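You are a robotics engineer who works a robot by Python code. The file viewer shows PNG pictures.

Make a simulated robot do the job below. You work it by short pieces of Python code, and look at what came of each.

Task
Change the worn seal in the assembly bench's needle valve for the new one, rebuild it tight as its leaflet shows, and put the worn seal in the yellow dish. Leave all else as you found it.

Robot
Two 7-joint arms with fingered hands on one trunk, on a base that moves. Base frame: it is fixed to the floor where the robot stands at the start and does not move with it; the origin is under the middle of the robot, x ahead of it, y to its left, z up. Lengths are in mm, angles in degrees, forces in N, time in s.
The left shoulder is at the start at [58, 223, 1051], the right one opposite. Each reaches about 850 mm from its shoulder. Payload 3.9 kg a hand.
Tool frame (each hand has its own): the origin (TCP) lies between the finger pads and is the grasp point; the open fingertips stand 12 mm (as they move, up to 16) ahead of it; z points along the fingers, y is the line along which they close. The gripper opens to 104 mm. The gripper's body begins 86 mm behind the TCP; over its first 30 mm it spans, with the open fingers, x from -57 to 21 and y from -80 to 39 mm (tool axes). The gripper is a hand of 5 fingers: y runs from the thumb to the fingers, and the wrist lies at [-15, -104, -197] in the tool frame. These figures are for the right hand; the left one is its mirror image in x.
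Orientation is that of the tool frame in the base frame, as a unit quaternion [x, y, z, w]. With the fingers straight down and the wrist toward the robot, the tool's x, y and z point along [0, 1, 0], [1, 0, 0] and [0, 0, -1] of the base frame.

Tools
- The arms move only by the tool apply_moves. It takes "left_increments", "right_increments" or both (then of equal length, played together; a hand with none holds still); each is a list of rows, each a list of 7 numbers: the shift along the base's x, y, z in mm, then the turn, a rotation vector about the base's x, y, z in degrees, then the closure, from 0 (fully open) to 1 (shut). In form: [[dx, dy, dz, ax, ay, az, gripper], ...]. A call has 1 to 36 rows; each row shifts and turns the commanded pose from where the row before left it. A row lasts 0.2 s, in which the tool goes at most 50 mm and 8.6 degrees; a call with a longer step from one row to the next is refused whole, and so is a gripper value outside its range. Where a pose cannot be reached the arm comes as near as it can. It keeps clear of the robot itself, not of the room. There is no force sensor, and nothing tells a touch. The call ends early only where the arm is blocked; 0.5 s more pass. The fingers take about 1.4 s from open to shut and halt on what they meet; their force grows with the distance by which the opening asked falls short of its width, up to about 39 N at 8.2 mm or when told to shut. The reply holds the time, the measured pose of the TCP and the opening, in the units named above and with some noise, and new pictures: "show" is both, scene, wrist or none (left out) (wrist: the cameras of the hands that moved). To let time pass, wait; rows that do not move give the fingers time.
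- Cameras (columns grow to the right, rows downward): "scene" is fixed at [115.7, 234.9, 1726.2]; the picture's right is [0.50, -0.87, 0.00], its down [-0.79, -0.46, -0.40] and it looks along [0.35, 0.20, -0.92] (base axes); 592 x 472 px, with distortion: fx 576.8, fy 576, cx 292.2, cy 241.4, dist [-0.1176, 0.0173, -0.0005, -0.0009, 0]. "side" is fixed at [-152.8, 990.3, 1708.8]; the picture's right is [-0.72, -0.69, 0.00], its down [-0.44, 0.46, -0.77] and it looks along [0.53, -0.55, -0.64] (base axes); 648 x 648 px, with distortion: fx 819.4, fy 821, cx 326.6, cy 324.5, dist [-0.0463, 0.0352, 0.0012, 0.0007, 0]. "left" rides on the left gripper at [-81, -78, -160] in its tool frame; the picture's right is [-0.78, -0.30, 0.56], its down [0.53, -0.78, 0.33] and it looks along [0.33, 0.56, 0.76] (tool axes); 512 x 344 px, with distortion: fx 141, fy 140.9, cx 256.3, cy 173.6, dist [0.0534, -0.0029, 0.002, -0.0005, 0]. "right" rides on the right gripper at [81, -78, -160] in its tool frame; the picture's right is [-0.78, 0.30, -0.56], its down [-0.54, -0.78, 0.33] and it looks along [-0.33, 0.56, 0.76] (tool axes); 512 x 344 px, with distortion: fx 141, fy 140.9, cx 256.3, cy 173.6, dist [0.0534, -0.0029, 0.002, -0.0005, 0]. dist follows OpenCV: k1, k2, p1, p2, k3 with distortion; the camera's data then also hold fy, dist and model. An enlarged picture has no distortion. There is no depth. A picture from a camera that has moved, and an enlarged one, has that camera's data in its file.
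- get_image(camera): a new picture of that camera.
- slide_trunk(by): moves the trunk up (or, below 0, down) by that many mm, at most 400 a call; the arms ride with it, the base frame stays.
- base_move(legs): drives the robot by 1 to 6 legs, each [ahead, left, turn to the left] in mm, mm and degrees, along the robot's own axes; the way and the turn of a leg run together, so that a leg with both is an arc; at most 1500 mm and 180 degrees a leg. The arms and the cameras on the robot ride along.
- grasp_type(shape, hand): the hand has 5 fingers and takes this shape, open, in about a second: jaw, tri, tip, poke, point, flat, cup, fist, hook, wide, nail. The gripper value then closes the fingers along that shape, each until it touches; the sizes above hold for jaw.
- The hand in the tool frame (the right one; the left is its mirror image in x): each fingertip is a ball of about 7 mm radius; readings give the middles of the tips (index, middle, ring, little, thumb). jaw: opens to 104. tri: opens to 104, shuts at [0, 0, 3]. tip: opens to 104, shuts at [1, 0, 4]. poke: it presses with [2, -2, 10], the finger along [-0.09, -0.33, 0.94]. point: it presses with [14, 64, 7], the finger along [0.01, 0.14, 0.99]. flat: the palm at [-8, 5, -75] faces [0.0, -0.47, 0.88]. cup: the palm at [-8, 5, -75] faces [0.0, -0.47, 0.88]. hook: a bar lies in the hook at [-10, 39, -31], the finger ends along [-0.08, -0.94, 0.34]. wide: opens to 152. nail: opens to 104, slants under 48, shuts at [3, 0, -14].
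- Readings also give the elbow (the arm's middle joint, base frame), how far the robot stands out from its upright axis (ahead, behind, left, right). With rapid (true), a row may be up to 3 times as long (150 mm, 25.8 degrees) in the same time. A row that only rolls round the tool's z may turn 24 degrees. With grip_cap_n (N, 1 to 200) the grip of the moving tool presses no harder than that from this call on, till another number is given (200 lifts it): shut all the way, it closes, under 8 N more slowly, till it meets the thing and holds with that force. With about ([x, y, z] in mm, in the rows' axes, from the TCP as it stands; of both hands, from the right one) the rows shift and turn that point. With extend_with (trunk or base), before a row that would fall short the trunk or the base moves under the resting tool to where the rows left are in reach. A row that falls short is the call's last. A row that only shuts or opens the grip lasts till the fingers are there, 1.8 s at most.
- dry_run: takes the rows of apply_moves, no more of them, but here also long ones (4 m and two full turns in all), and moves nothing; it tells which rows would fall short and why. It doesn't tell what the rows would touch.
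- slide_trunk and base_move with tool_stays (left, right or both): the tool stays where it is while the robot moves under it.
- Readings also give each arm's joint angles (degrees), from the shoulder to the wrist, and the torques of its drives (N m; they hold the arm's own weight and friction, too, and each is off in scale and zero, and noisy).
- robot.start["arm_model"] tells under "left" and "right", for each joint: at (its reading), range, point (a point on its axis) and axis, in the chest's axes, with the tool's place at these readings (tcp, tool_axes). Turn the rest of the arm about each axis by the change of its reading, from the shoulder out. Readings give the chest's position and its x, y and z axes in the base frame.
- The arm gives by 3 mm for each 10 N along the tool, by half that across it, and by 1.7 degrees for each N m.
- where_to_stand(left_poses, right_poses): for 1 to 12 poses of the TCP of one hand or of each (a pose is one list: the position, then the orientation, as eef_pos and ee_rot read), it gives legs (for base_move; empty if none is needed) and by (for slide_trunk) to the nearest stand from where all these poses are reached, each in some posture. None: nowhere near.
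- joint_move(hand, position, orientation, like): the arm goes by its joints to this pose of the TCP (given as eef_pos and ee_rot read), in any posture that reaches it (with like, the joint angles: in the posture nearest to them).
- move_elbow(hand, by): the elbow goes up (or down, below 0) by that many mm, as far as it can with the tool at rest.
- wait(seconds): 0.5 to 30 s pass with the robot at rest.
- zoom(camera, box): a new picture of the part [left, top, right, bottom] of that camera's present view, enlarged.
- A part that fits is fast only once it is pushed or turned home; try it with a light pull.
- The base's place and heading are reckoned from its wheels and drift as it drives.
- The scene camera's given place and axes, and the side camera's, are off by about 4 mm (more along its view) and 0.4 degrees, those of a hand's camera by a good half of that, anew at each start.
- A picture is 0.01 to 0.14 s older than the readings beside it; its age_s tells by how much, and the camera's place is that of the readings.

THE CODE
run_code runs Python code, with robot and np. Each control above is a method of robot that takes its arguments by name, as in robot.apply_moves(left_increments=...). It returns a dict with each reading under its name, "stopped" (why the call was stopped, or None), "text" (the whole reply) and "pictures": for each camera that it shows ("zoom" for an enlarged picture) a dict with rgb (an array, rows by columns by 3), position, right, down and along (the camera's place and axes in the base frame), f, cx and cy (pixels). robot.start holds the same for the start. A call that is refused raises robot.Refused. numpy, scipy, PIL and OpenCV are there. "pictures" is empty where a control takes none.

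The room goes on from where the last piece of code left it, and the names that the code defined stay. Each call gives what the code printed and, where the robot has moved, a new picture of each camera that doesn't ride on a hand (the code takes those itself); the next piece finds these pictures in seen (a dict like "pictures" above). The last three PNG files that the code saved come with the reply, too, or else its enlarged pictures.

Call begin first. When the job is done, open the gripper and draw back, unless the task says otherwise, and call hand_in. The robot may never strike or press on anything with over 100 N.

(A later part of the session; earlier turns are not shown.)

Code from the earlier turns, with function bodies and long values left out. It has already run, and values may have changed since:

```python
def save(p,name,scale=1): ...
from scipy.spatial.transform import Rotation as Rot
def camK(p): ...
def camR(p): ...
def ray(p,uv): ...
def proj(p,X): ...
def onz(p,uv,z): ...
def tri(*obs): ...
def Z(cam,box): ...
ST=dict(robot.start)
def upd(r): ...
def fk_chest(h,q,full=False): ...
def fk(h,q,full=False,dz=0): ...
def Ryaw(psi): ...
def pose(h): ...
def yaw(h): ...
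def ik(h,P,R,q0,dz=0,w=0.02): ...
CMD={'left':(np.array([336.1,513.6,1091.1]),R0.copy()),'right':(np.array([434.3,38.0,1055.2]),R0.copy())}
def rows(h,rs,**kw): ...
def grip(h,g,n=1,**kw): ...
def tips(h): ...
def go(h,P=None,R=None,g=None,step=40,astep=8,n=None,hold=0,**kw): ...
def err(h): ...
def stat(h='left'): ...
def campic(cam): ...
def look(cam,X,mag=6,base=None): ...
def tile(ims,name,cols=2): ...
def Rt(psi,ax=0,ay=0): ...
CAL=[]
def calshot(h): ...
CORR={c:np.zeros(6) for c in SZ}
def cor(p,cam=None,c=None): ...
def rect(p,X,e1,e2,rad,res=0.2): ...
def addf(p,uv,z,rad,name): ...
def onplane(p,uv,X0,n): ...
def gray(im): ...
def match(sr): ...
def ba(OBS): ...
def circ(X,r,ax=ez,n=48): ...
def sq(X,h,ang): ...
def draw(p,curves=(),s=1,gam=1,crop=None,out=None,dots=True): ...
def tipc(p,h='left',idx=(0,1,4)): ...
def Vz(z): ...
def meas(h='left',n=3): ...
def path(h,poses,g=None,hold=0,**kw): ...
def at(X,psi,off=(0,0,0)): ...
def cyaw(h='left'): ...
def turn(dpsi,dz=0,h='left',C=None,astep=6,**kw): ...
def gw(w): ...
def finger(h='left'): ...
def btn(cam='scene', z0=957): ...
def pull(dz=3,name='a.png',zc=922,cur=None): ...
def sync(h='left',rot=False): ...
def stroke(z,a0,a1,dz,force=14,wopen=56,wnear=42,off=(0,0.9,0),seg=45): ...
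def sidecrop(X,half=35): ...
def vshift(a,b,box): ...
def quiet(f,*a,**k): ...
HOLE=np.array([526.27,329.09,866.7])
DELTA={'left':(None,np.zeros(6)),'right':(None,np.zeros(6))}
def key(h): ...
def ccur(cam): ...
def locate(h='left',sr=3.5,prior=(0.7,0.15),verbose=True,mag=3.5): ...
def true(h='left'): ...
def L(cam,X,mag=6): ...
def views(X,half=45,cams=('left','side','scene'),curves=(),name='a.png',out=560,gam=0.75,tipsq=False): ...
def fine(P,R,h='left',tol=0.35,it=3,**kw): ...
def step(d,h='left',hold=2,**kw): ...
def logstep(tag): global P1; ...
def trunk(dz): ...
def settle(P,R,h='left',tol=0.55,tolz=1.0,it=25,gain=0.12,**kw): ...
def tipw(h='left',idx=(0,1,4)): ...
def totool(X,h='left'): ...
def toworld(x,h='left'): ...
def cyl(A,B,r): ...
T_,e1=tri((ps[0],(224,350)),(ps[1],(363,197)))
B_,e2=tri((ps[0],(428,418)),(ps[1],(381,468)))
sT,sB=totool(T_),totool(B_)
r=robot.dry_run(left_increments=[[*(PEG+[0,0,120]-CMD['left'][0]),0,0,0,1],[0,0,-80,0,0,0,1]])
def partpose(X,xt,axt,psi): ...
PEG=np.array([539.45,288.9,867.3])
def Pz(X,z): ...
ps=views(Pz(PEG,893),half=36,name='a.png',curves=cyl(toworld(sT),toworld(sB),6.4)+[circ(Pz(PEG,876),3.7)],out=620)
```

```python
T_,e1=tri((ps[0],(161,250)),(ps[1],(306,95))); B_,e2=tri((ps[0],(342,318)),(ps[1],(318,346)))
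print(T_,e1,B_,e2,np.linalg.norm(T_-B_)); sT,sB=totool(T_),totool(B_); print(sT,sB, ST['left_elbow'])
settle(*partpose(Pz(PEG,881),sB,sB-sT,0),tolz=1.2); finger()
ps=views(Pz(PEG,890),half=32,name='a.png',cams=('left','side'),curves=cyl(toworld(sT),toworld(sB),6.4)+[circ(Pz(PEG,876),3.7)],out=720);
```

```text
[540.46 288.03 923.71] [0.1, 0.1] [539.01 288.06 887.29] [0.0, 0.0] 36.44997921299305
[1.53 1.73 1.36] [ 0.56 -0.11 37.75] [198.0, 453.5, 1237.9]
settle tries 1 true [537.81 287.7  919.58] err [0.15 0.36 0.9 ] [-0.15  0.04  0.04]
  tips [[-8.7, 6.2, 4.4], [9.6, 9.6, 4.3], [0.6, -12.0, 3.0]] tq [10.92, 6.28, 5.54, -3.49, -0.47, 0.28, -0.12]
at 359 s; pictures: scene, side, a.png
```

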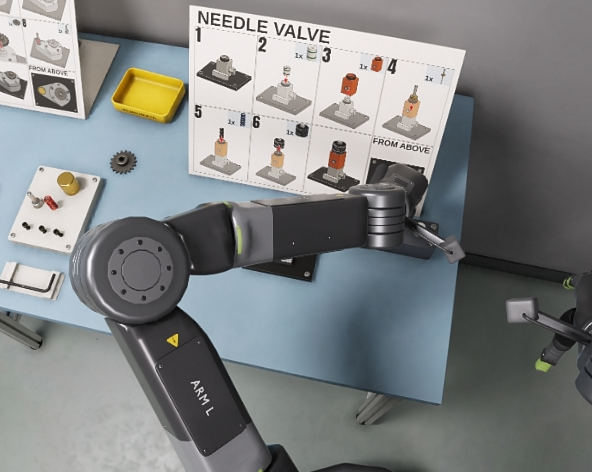

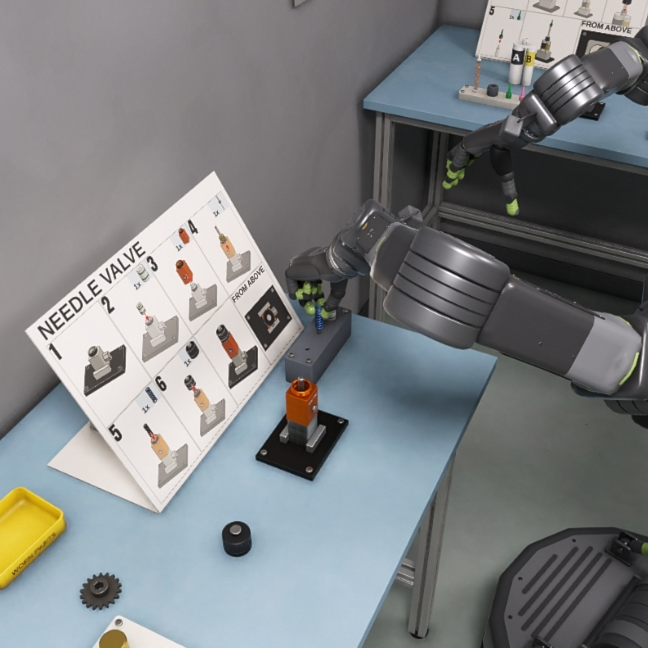

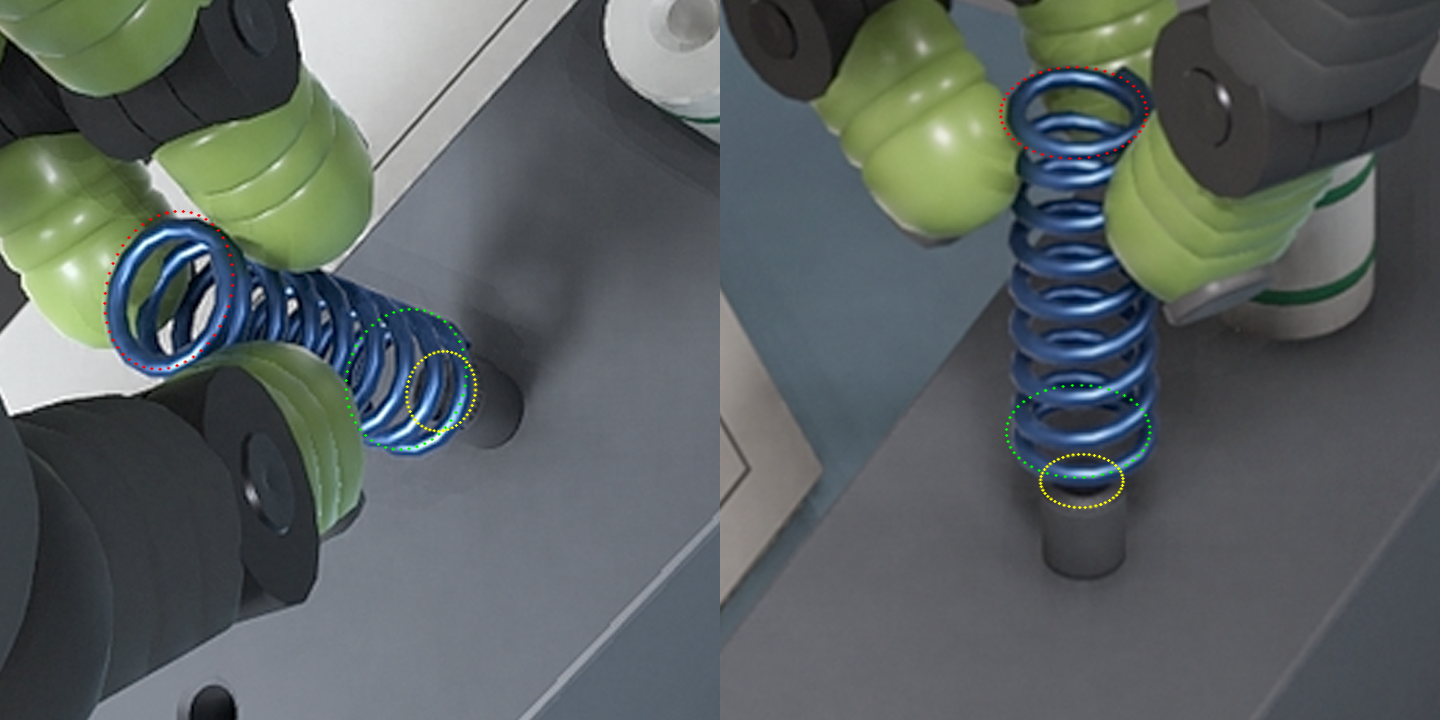

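```python
go('left',*partpose(Pz(PEG,875),sB,sB-sT,0),n=2,hold=2); finger(); locate()
ps=views(Pz(PEG,886),half=32,name='a.png',cams=('left','side'),curves=cyl(toworld(sT),toworld(sB),6.4)+[circ(Pz(PEG,867.3),6.4)],out=720);
```

```text
tips [[-8.7, 6.2, 4.4], [9.6, 9.6, 4.3], [0.6, -12.0, 3.0]] tq [11.56, 5.85, 5.45, -3.11, -0.51, 0.29, -0.06]
locate left 9 marks, med 0.09 true [537.67 286.43 912.16] reading [537.9 286.7 913.7] true-cmd [ 0.02 -0.91 -0.52] [-0.    0.11  0.01]
at 360 s; pictures: scene, side, a.png
```

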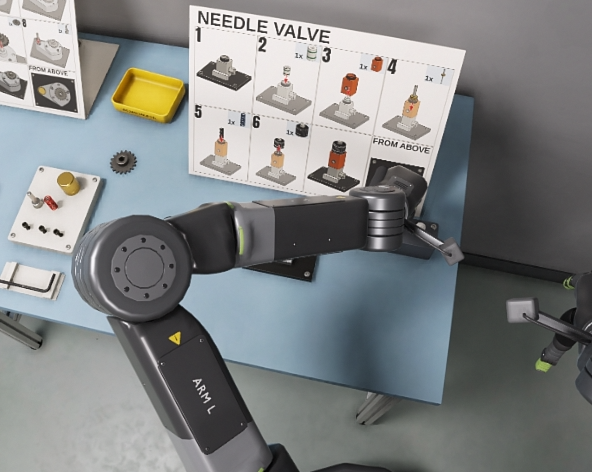

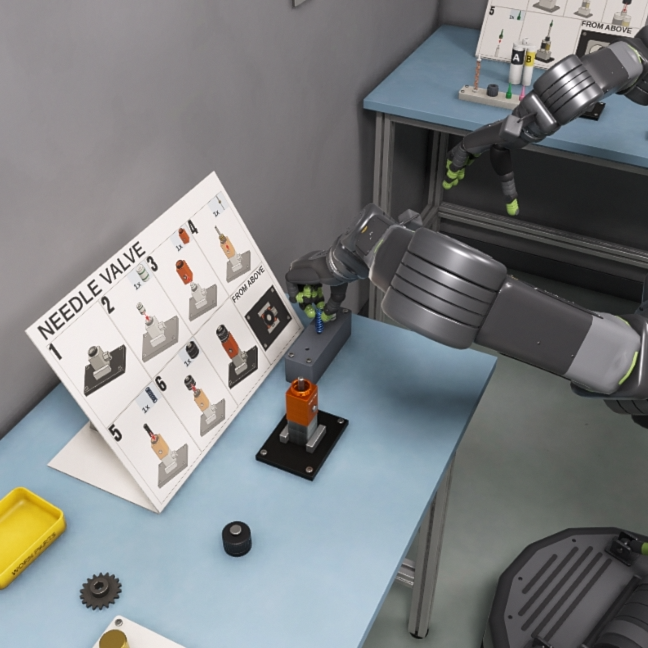

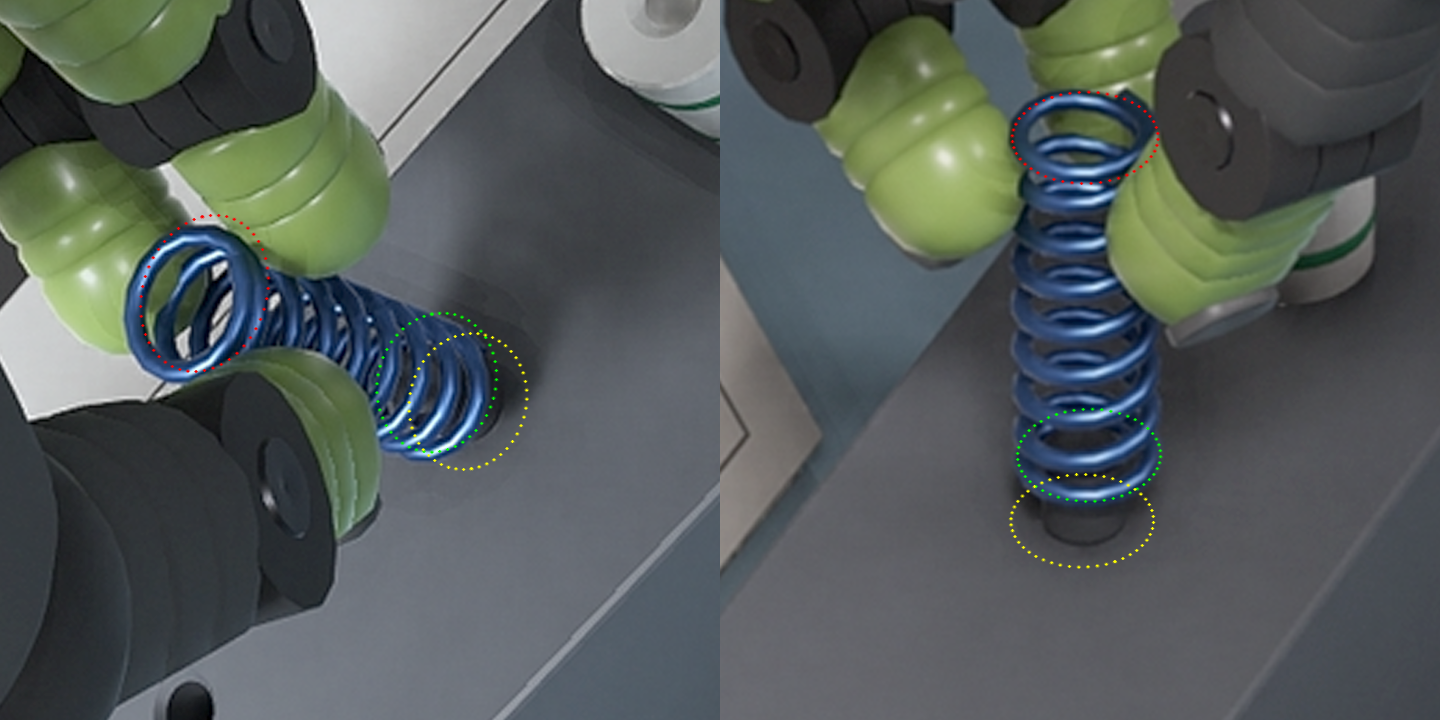

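```python
go('left',*partpose(Pz(PEG,871),sB,sB-sT,0),n=2,hold=2); finger(); locate()
ps=views(Pz(PEG,886),half=32,name='a.png',cams=('left','side'),curves=cyl(toworld(sT),toworld(sB),6.4)+[circ(Pz(PEG,867.3),6.4)],out=720);
```

```text
tips [[-8.7, 6.2, 4.4], [9.6, 9.6, 4.3], [0.6, -12.0, 3.0]] tq [11.73, 5.46, 5.41, -2.92, -0.61, 0.25, -0.06]
locate left 9 marks, med 0.09 true [536.81 288.17 909.72] reading [536.8 287.8 908.9] true-cmd [-0.85  0.84  1.04] [ 0.04  0.2  -0.04]
at 361 s; pictures: scene, side, a.png
```

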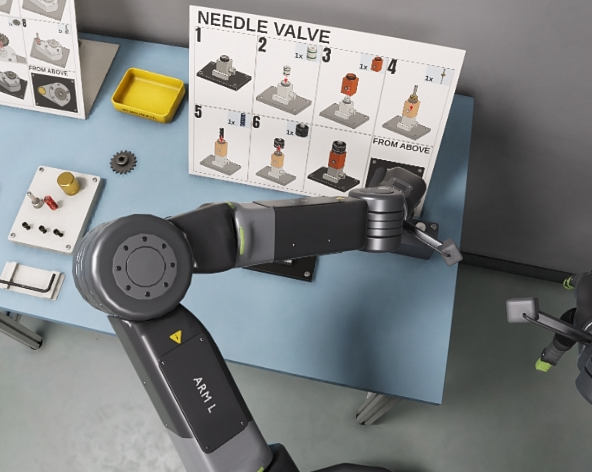

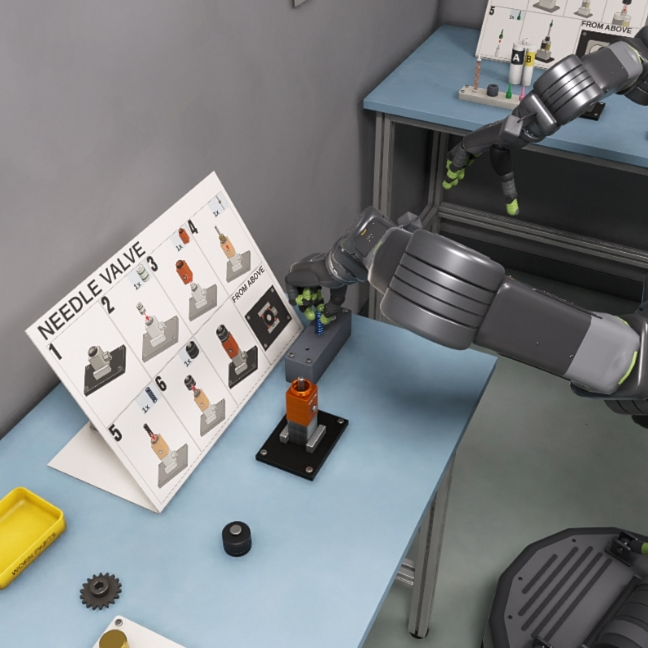

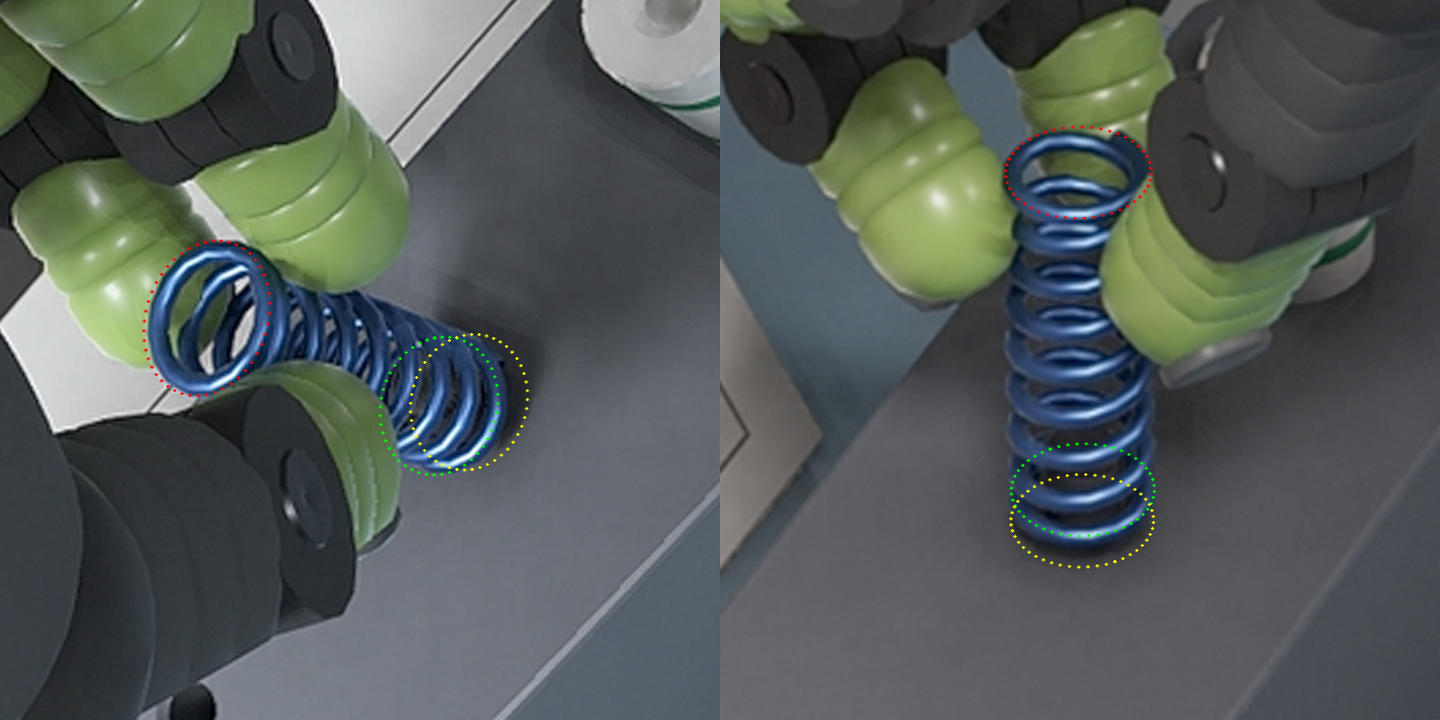

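```python
go('left',*partpose(Pz(PEG,869.5),sB,sB-sT,0),n=1,hold=2); finger()
grip('left',gw(26),3); 
go('left',CMD['left'][0]+[0,0,30],step=6,hold=2)
for c in CAL:
    P,R=c['pose']; b=c['base']; print(R.T@(b['position']-P),Rot.from_matrix(camR(b)@R).as_rotvec(degrees=True), R.T@(c['zs'][0]['position']-P),R.T@(c['zs'][-1]['position']-P))
locate()
r=robot.get_image(camera='left'); print(r.keys(), r['text'])
ps=views(Pz(PEG,886),half=32,name='a.png',cams=('left','side'),curves=[circ(Pz(PEG,868.3),6.4),circ(Pz(PEG,906),6.4)],out=620);
```

```text
tips [[-8.7, 6.2, 4.4], [9.6, 9.6, 4.3], [0.6, -12.0, 3.0]] tq [11.93, 5.36, 5.27, -3.11, -0.63, 0.22, -0.01]
[ -80.83  -77.83 -159.58] [ 38.6   38.59 143.77] [ -80.83  -77.83 -159.58] [ -80.83  -77.83 -159.58]
[ -80.95  -79.26 -158.69] [ 38.41  38.62 143.71] [ -80.95  -79.26 -158.69] [ -80.95  -79.26 -158.69]
[ -80.86  -78.9  -158.4 ] [ 38.66  38.59 143.55] [ -80.86  -78.9  -158.4 ] [ -80.86  -78.9  -158.4 ]
[ -80.96  -78.48 -157.25] [ 38.55  38.52 143.71] [ -80.96  -78.48 -157.25] [ -80.96  -78.48 -157.25]
[ -79.95  -78.41 -158.37] [ 38.67  38.55 143.59] [ -79.95  -78.41 -158.37] [ -79.95  -78.41 -158.37]
[ -79.65  -79.32 -159.07] [ 38.54  38.43 143.57] [ -79.65  -79.32 -159.07] [ -79.65  -79.32 -159.07]
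[ -80.54  -78.45 -158.65] [ 38.63  38.46 143.78] [ -80.54  -78.45 -158.65] [ -80.54  -78.45 -158.65]
[ -79.91  -78.93 -159.19] [ 38.48  38.49 143.51] [ -79.91  -78.93 -159.19] [ -79.91  -78.93 -159.19]
[ -80.86  -77.3  -156.96] [ 38.75  38.49 143.55] [ -80.86  -77.3  -156.96] [ -80.86  -77.3  -156.96]
[ -80.38  -78.13 -159.64] [ 38.68  38.56 143.56] [ -80.38  -78.13 -159.64] [ -80.38  -78.13 -159.64]
locate left 12 marks, med 0.08 true [538.36 287.83 937.96] reading [538.1 287.6 937.8] true-cmd [0.71 0.5  0.78] [ 0.06  0.01 -0.01]
dict_keys(['stopped', 'text', 'taken', 'pictures']) taken
at 365 s; pictures: scene, side, a.png
```

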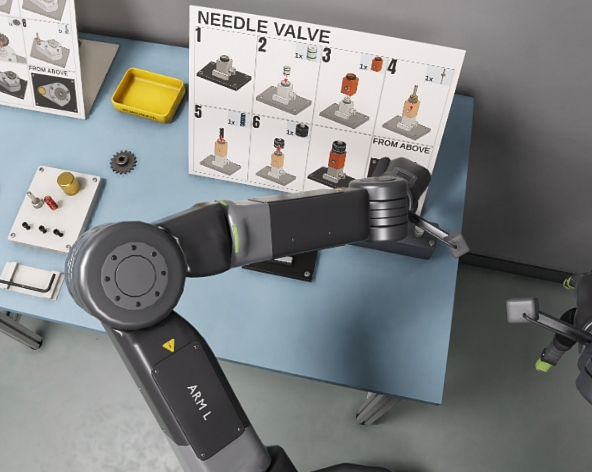

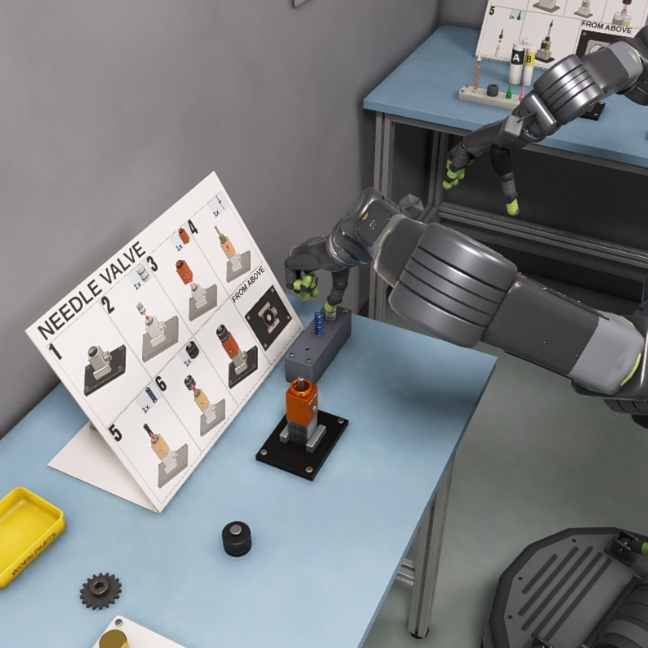

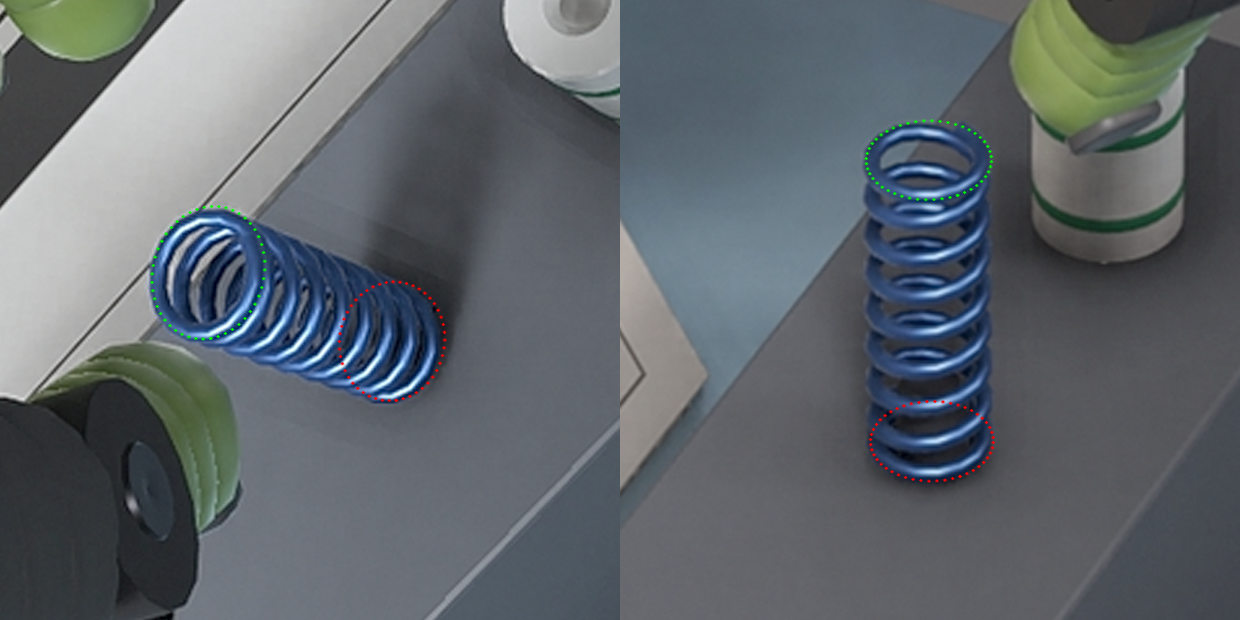

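```python
MOUNT={'left':(np.array([-80.5,-78.5,-158.6]),Rot.from_matrix([camR(c['base'])@c['pose'][1] for c in CAL]).mean().as_matrix())}
def true(h='left'):
    b=cor(campic(h),h)
    if DELTA[h][0]==key(h): b=cor(b,h,DELTA[h][1])
    c=CORR[h]; Rn=Rot.from_rotvec(c[3:],degrees=True).as_matrix().T@camR(b); pn=b['position']-Rn.T@c[:3]
    R=Rn.T@MOUNT[h][1]; return pn-R@MOUNT[h][0],R
go('left',Pz(PEG,1000),0,step=20)
go('left',Vz(975),0,step=25,hold=2); P1,_=locate(verbose=False)
def logstep(tag):
    global P1
    P2,R2=locate(verbose=False)
    print(tag,'d',P2-P1,'e',P2-CMD['left'][0],Rot.from_matrix(R2@CMD['left'][1].T).as_rotvec(degrees=True),'read-e',pose('left')[0]-CMD['left'][0]); P1=P2
logstep('start')
for d in [(0,0,-3),(0,0,-3),(0,-.7,0),(0,-.7,0),(0,.7,0),(0,.7,0),(0.7,0,0),(0.7,0,0),(-0.7,0,0),(-0.7,0,0),(0,0,-3),(0,0,6),(0,0,-6)]:
    step(d); logstep(str(d))
print(ST['left_joint angles'],ST['left_elbow'])
save(seen['side'],'a.png',0.3)
```

```text
start d [ 0.  0. -0.] e [ 0.3  -0.83  0.5 ] [ 0.41 -0.06 -0.08] read-e [-0.9 -2.  -0.1]
(0, 0, -3) d [-0.32  0.11 -3.74] e [-0.02 -0.72 -0.24] [ 0.39  0.02 -0.04] read-e [ 0.  -0.9 -0.8]
(0, 0, -3) d [ 0.04  0.69 -2.77] e [ 0.02 -0.03 -0.01] [ 0.37  0.04 -0.02] read-e [-0.9 -1.  -0.3]
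(0, -0.7, 0) d [ 0.43 -0.43  0.58] e [0.45 0.24 0.57] [ 0.38  0.04 -0.01] read-e [-0.4 -0.7  0.2]
(0, -0.7, 0) d [-0.25 -0.63 -0.53] e [0.2  0.31 0.04] [ 0.38  0.05 -0.03] read-e [ 0.1 -0.4  0.4]
(0, 0.7, 0) d [ 0.01  0.02 -0.03] e [ 0.21 -0.38  0.02] [ 0.36  0.06 -0.04] read-e [ 0.1 -1.1  0.3]
(0, 0.7, 0) d [ 0.19  1.29 -0.05] e [ 0.4   0.22 -0.03] [0.38 0.02 0.  ] read-e [ 0.6  0.3 -0.3]
(0.7, 0, 0) d [ 0.45 -0.31  0.41] e [ 0.15 -0.09  0.39] [ 0.38  0.01 -0.01] read-e [0.4 0.  0.2]
(0.7, 0, 0) d [ 0.61 -0.17 -0.44] e [ 0.05 -0.26 -0.05] [ 0.38  0.04 -0.02] read-e [-1.1 -0.9  0.9]
(-0.7, 0, 0) d [-0.03 -0.   -0.01] e [ 0.72 -0.27 -0.06] [ 0.38  0.04 -0.02] read-e [-0.4 -0.9  0.9]
(-0.7, 0, 0) d [-0.97  0.12  0.4 ] e [ 0.45 -0.14  0.34] [ 0.37  0.01 -0.04] read-e [-0.1 -0.1  1.4]
(0, 0, -3) d [-0.32 -0.06 -3.85] e [ 0.13 -0.2  -0.51] [ 0.35 -0.03 -0.03] read-e [-0.7  0.  -0.5]
(0, 0, 6) d [ 0.43 -0.28  6.96] e [ 0.56 -0.48  0.45] [ 0.41  0.02 -0.01] read-e [1.1 0.1 1.1]
(0, 0, -6) d [-0.2   0.02 -6.43] e [ 0.36 -0.46  0.03] [ 0.29  0.07 -0.02] read-e [-1.1 -1.3  0.1]
[21.6, 79.2, 18.7, 116.6, 78.0, -88.8, 22.4] [87.5, 547.4, 1005.5]
at 378 s; pictures: scene, side, a.png
```

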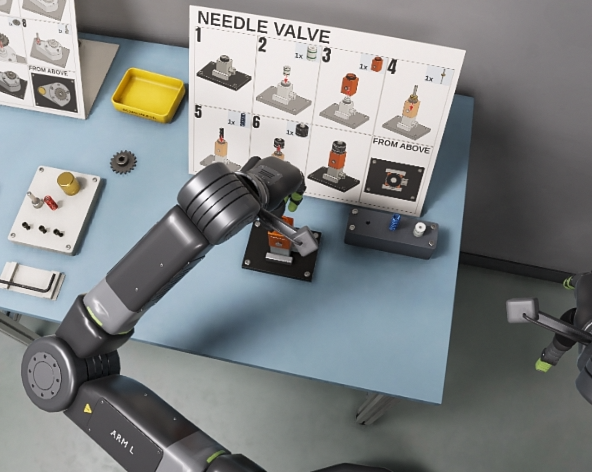

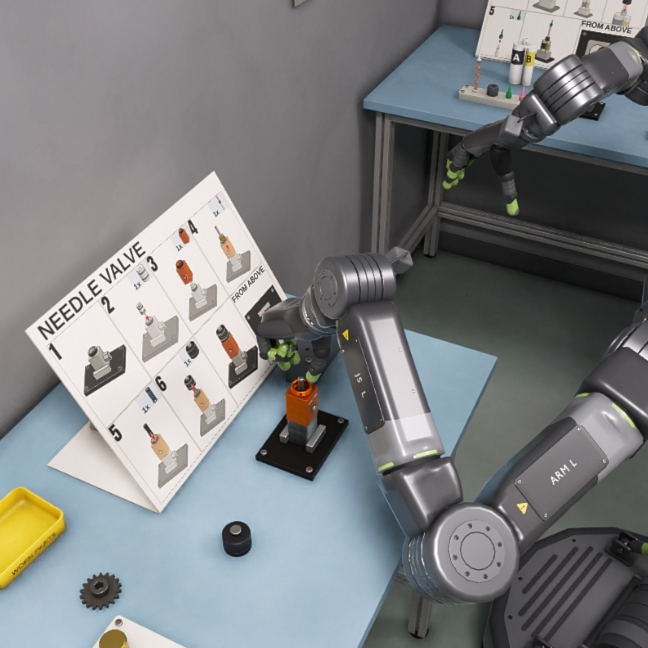

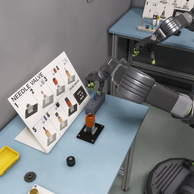

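```python
def settle(P,R,h='left',tol=0.35,tolz=0.6,it=5,**kw):
    if np.isscalar(R): R=Ryaw(R)
    P=np.array(P,float); go(h,P,R,hold=2,**kw)
    for k in range(it):
        Pt,Rr=locate(h,verbose=False); e=Pt-P
        if (np.linalg.norm(e[:2])<tol and abs(e[2])<tolz) or k==it-1: break
        CMD[h]=(CMD[h][0]+0.7*(Pt-CMD[h][0]),CMD[h][1])
        go(h,P+[0,0,2.5],R,n=1); go(h,P,R,n=1,hold=2)
    print('settle tries',k+1,'true',Pt,'err',e,Rot.from_matrix(Rr@R.T).as_rotvec(degrees=True)); return Pt,Rr
CMD['left']=(CMD['left'][0]+[0.25,-0.2,0.1],Rot.from_rotvec([0.37,0.03,-0.02],degrees=True).as_matrix()@CMD['left'][1])
grip('left',gw(20),2)
settle(*at(Vz(945.3),0,(0,1.5,0)),step=6)
views(Vz(938),half=24,name='a.png',cams=('left','side'),curves=[circ(Vz(944),3)],tipsq=True,out=650);
grip('left',1,10,grip_cap_n=5); stat(); finger(); locate()
views(Vz(938),half=24,name='b.png',cams=('left','side'),curves=[circ(Vz(944),3)],tipsq=True,out=650);
```

```text
settle tries 1 true [426.92 436.27 945.3 ] err [ 0.32 -0.13 -0.  ] [-0.25 -0.12 -0.01]
left P [426.5 436.3 945.8] yaw 0.0 err [-0.1 -0.1  0.5] [-0.24 -0.41  0.  ] w 0.0 q [ 18.  74.  22. 118.  74. -90.  21.]
  tips [[-9.3, 5.0, 4.4], [9.0, 4.1, 4.2], [0.3, -8.3, 3.2]] tq [6.73, 11.84, 5.58, 0.56, -0.35, 0.65, -0.08]
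locate left 25 marks, med 0.07 true [427.17 436.38 945.34] reading [426.5 436.3 945.8] true-cmd [ 0.57 -0.02  0.04] [-0.29 -0.16  0.01]
at 383 s; pictures: scene, side, a.png, b.png
```

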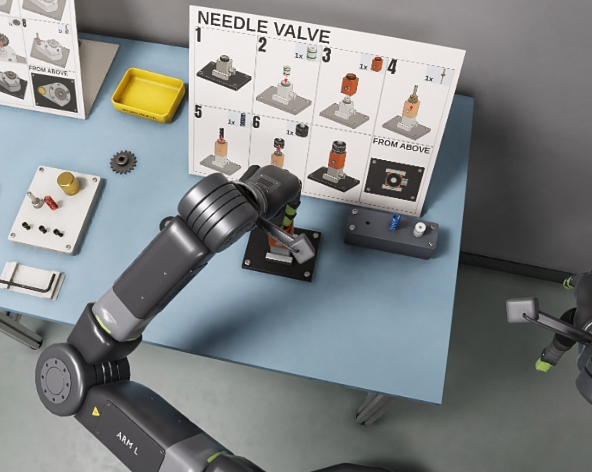

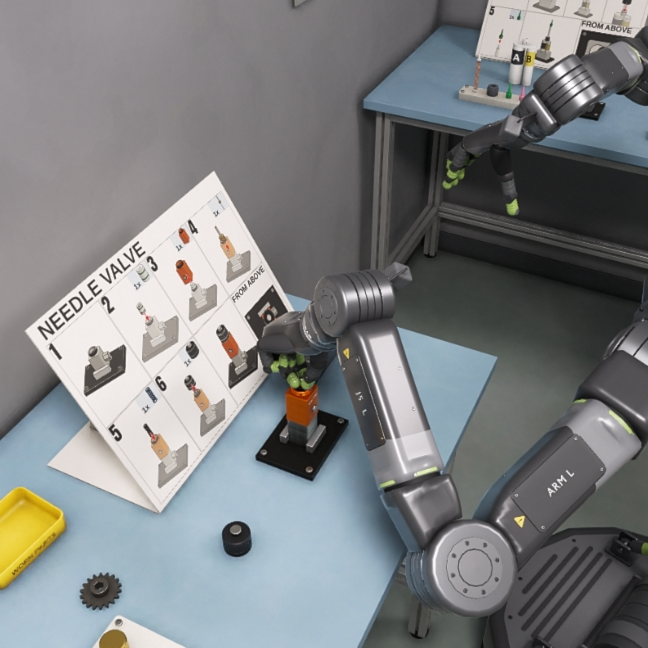

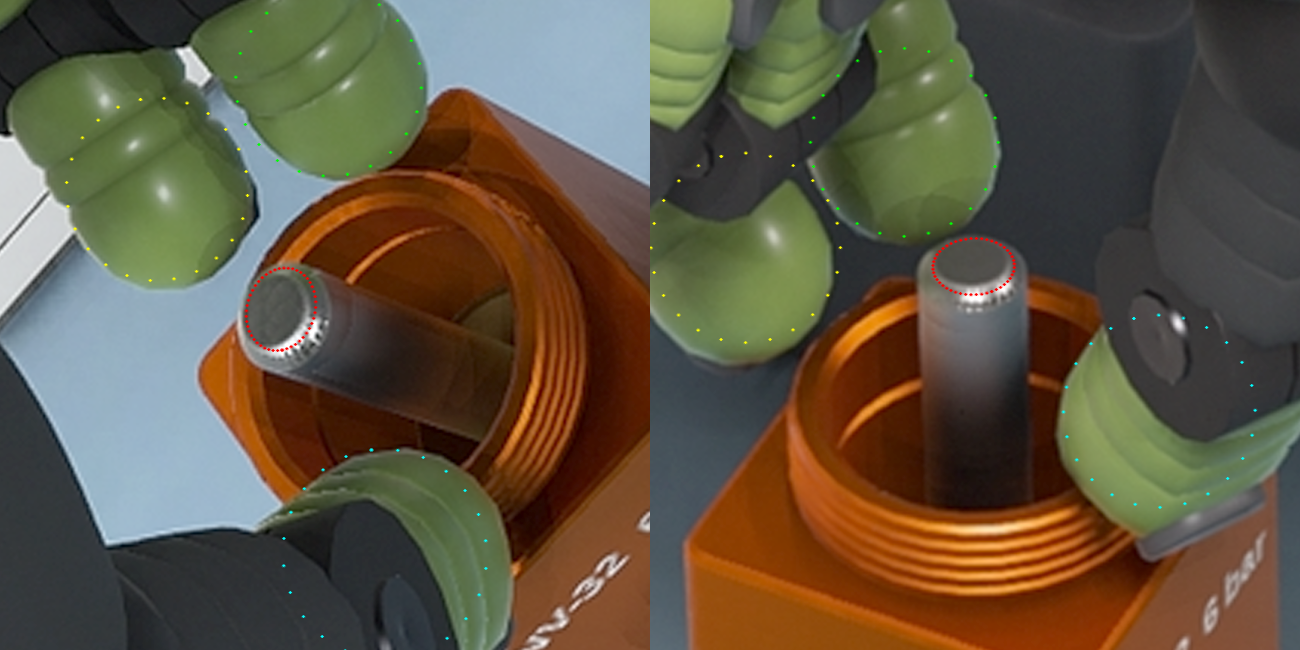

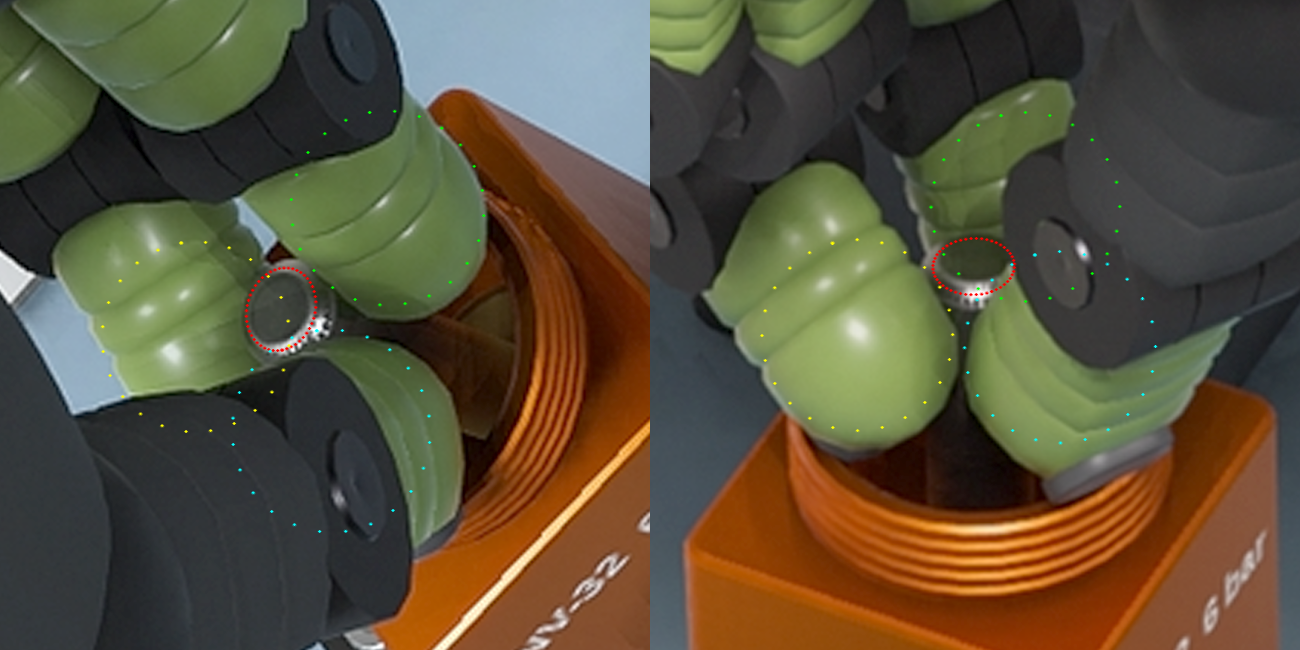

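```python
P0=CMD['left'][0]+[0.3,0,0]
go('left',P0+[0,0,14],step=2,hold=2); finger(); locate()
views(Vz(942),half=28,name='a.png',cams=('left','side'),curves=[circ(Vz(958),3)]);
```

```text
tips [[-9.3, 5.0, 4.4], [9.0, 4.1, 4.2], [0.3, -8.3, 3.2]] tq [7.08, 12.36, 5.61, 0.05, -0.41, 0.77, -0.06]
locate left 26 marks, med 0.09 true [427.   436.88 960.24] reading [426.1 436.8 960.1] true-cmd [0.1  0.48 0.94] [-0.33 -0.17 -0.03]
at 385 s; pictures: scene, side, a.png
```

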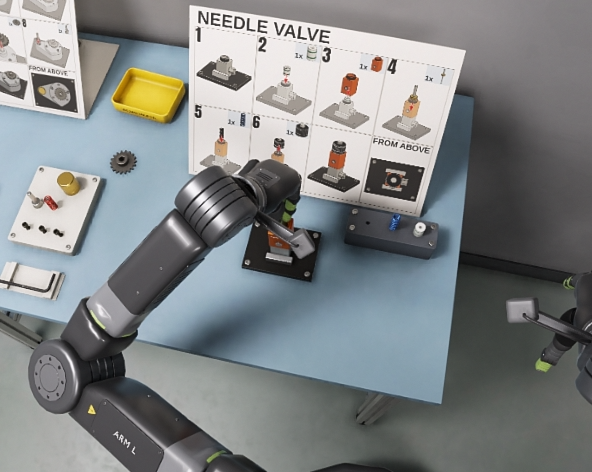

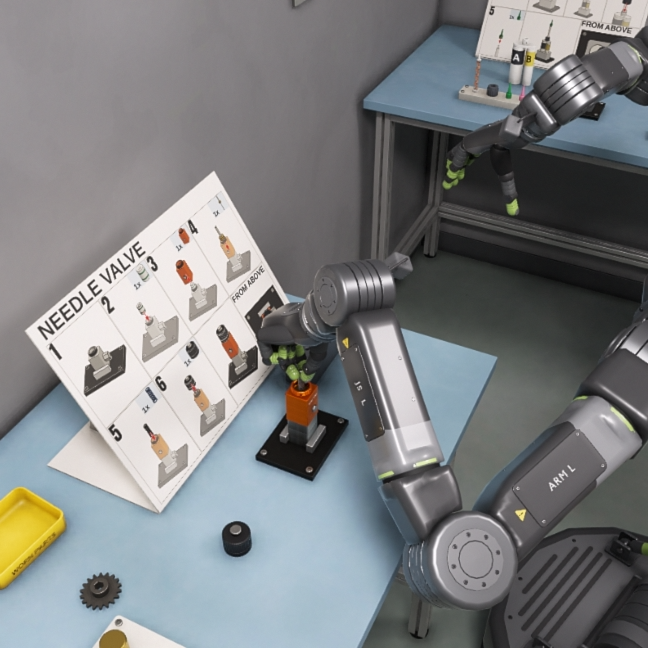

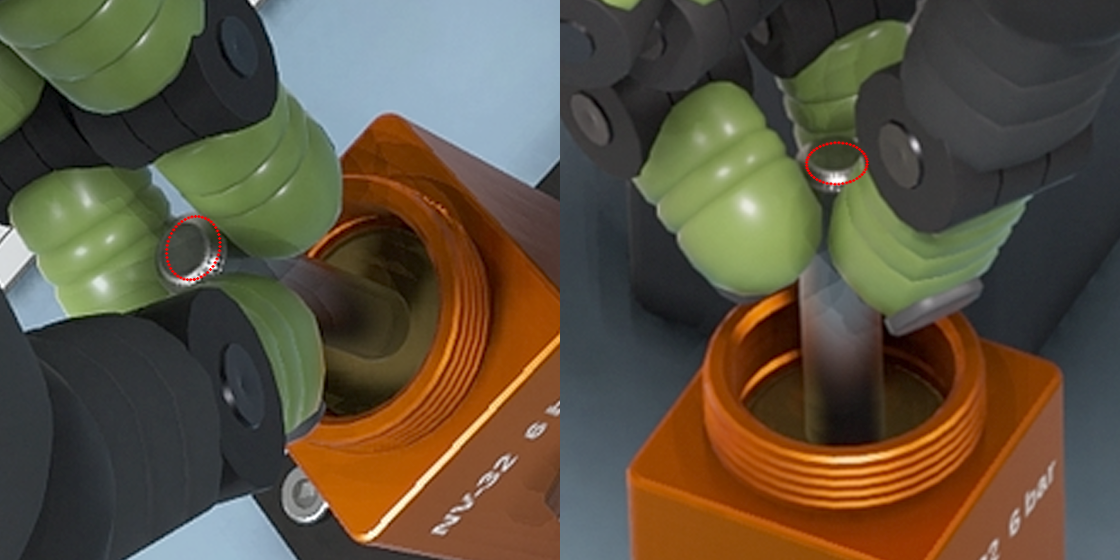

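```python
go('left',P0+[0,0,40],step=3,hold=1); finger()
go('left',P0+[0,0,92],step=4,hold=2); finger(); locate()
ps=views(Vz(982),half=58,name='a.png',cams=('left','side'),out=900);
```

```text
tips [[-9.3, 5.0, 4.4], [9.0, 4.1, 4.2], [0.3, -8.3, 3.2]] tq [6.23, 11.58, 6.17, -0.11, -0.47, 0.63, -0.1]
  tips [[-9.3, 5.0, 4.4], [9.0, 4.1, 4.2], [0.3, -8.3, 3.2]] tq [6.68, 12.15, 6.2, -1.84, -0.4, 0.71, -0.07]
locate left 26 marks, med 0.08 true [ 427.19  436.88 1037.91] reading [ 426.8  436.2 1037.8] true-cmd [0.29 0.48 0.61] [-0.35 -0.09  0.  ]
at 391 s; pictures: scene, side, a.png
```

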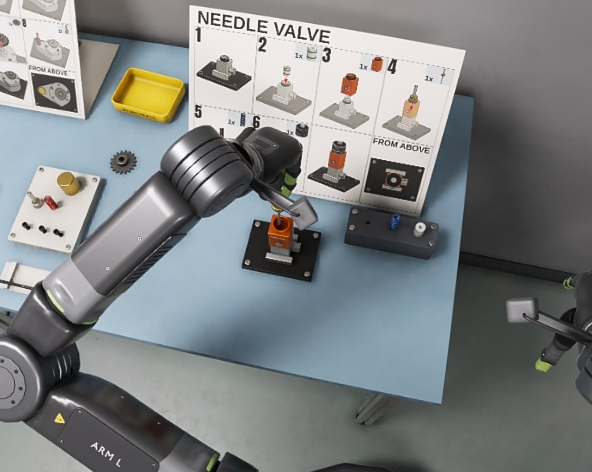

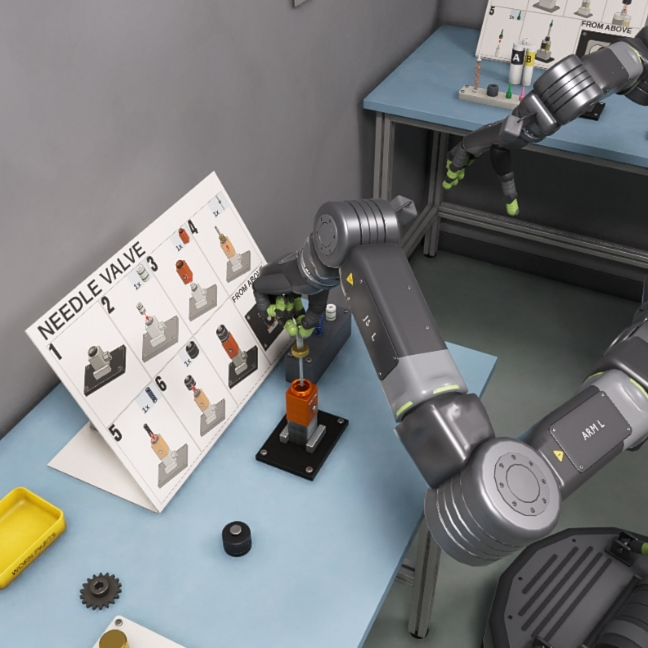

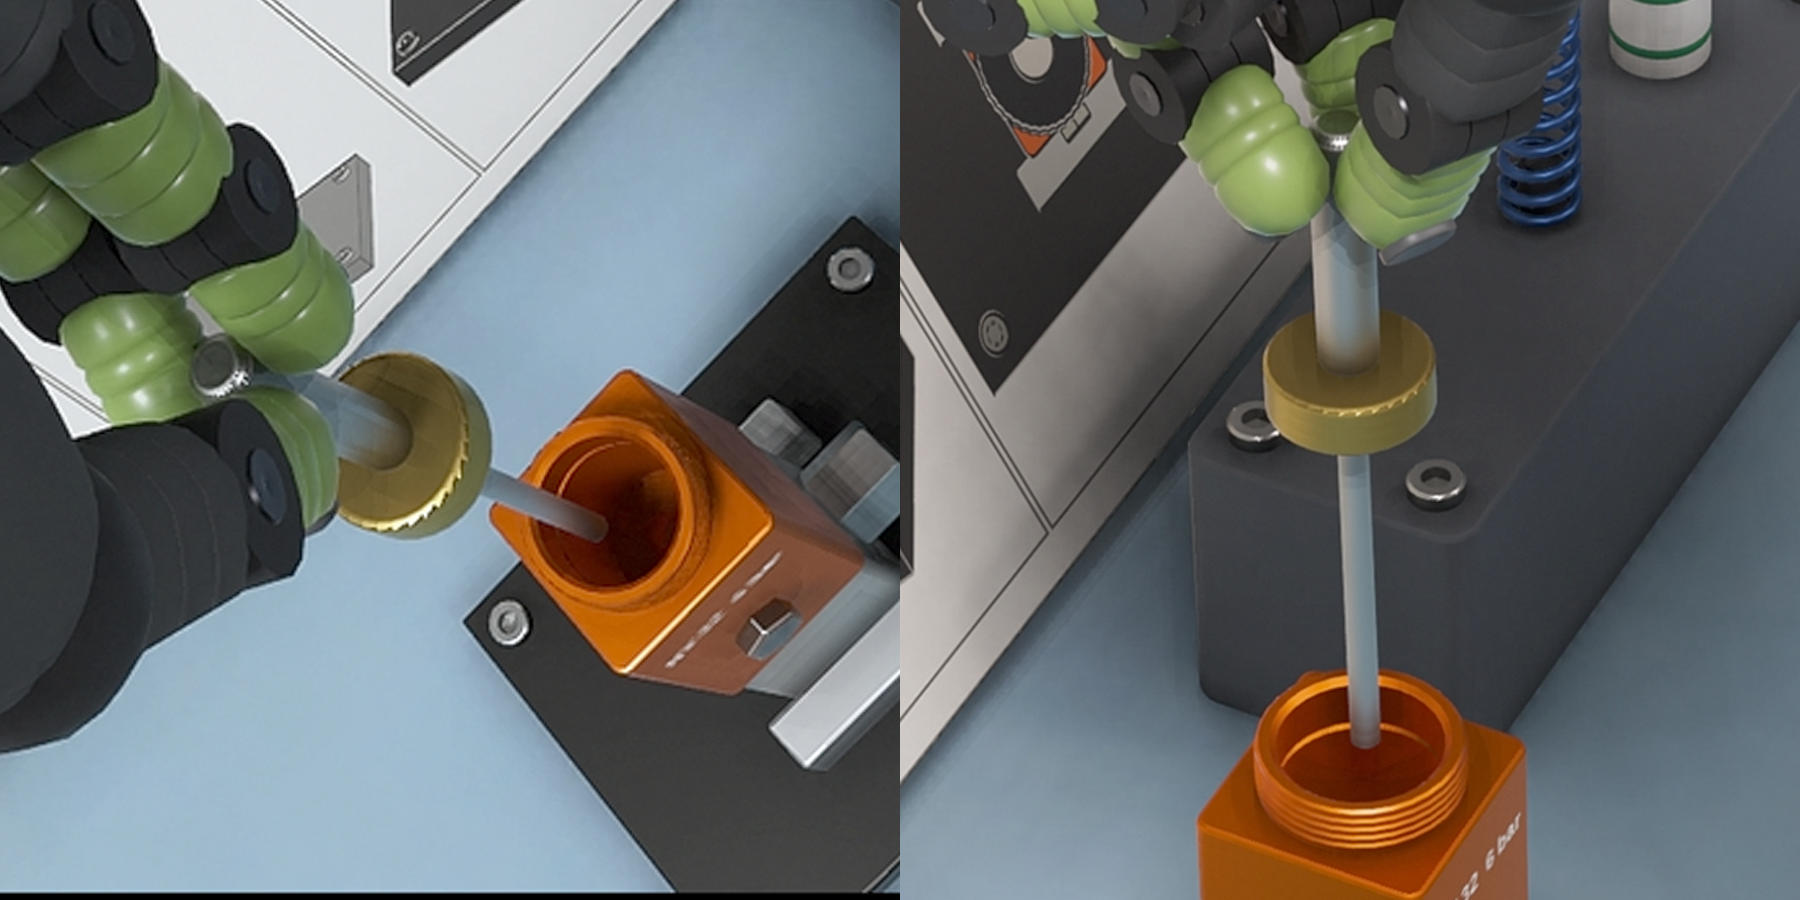

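```python
T_,e1=tri((ps[0],(216,362)),(ps[1],(435,125))); B_,e2=tri((ps[0],(596,528)),(ps[1],(465,738))); C_,e3=tri((ps[0],(388,441)),(ps[1],(449,358)))
print(T_,e1,B_,e2,C_,e3,np.linalg.norm(T_-B_)); nT,nB,nC=totool(T_),totool(B_),totool(C_); print(nT,nB,nC)
go('left',CMD['left'][0]+[0,0,22],step=5)
go('left',*partpose(Pz(HOLE,950),nB,nB-nT,0),step=12)
settle(*partpose(Pz(HOLE,874),nB,nB-nT,0),step=10); finger()
def ncur(): 
    T,B=toworld(nT),toworld(nB); return [circ(T,3,B-T),circ(B,2,B-T),circ(toworld(nC),10.5,B-T)]
ps=views(Pz(HOLE,878),half=20,name='a.png',cams=('left','side'),curves=ncur()+[circ(HOLE,3.7)],out=600);
ps2=views(Pz(HOLE,925),half=62,name='b.png',cams=('left','side'),curves=ncur(),out=700);
```

```text
[ 428.62  436.69 1036.42] [0.1, 0.1] [425.07 437.97 933.48] [0.2, 0.2] [426.73 437.12 998.95] [0.2, 0.2] 103.00956161442824
[-0.19  1.43  1.5 ] [  1.72  -2.29 104.43] [ 0.48 -0.52 38.96]
settle tries 3 true [524.81 329.42 978.13] err [ 0.02  0.12 -0.32] [-0.12 -0.15  0.  ]
  tips [[-9.3, 5.0, 4.4], [9.0, 4.1, 4.2], [0.3, -8.3, 3.2]] tq [10.65, 7.66, 5.94, -3.55, -0.56, 0.69, -0.02]
at 400 s; pictures: scene, side, a.png, b.png
```

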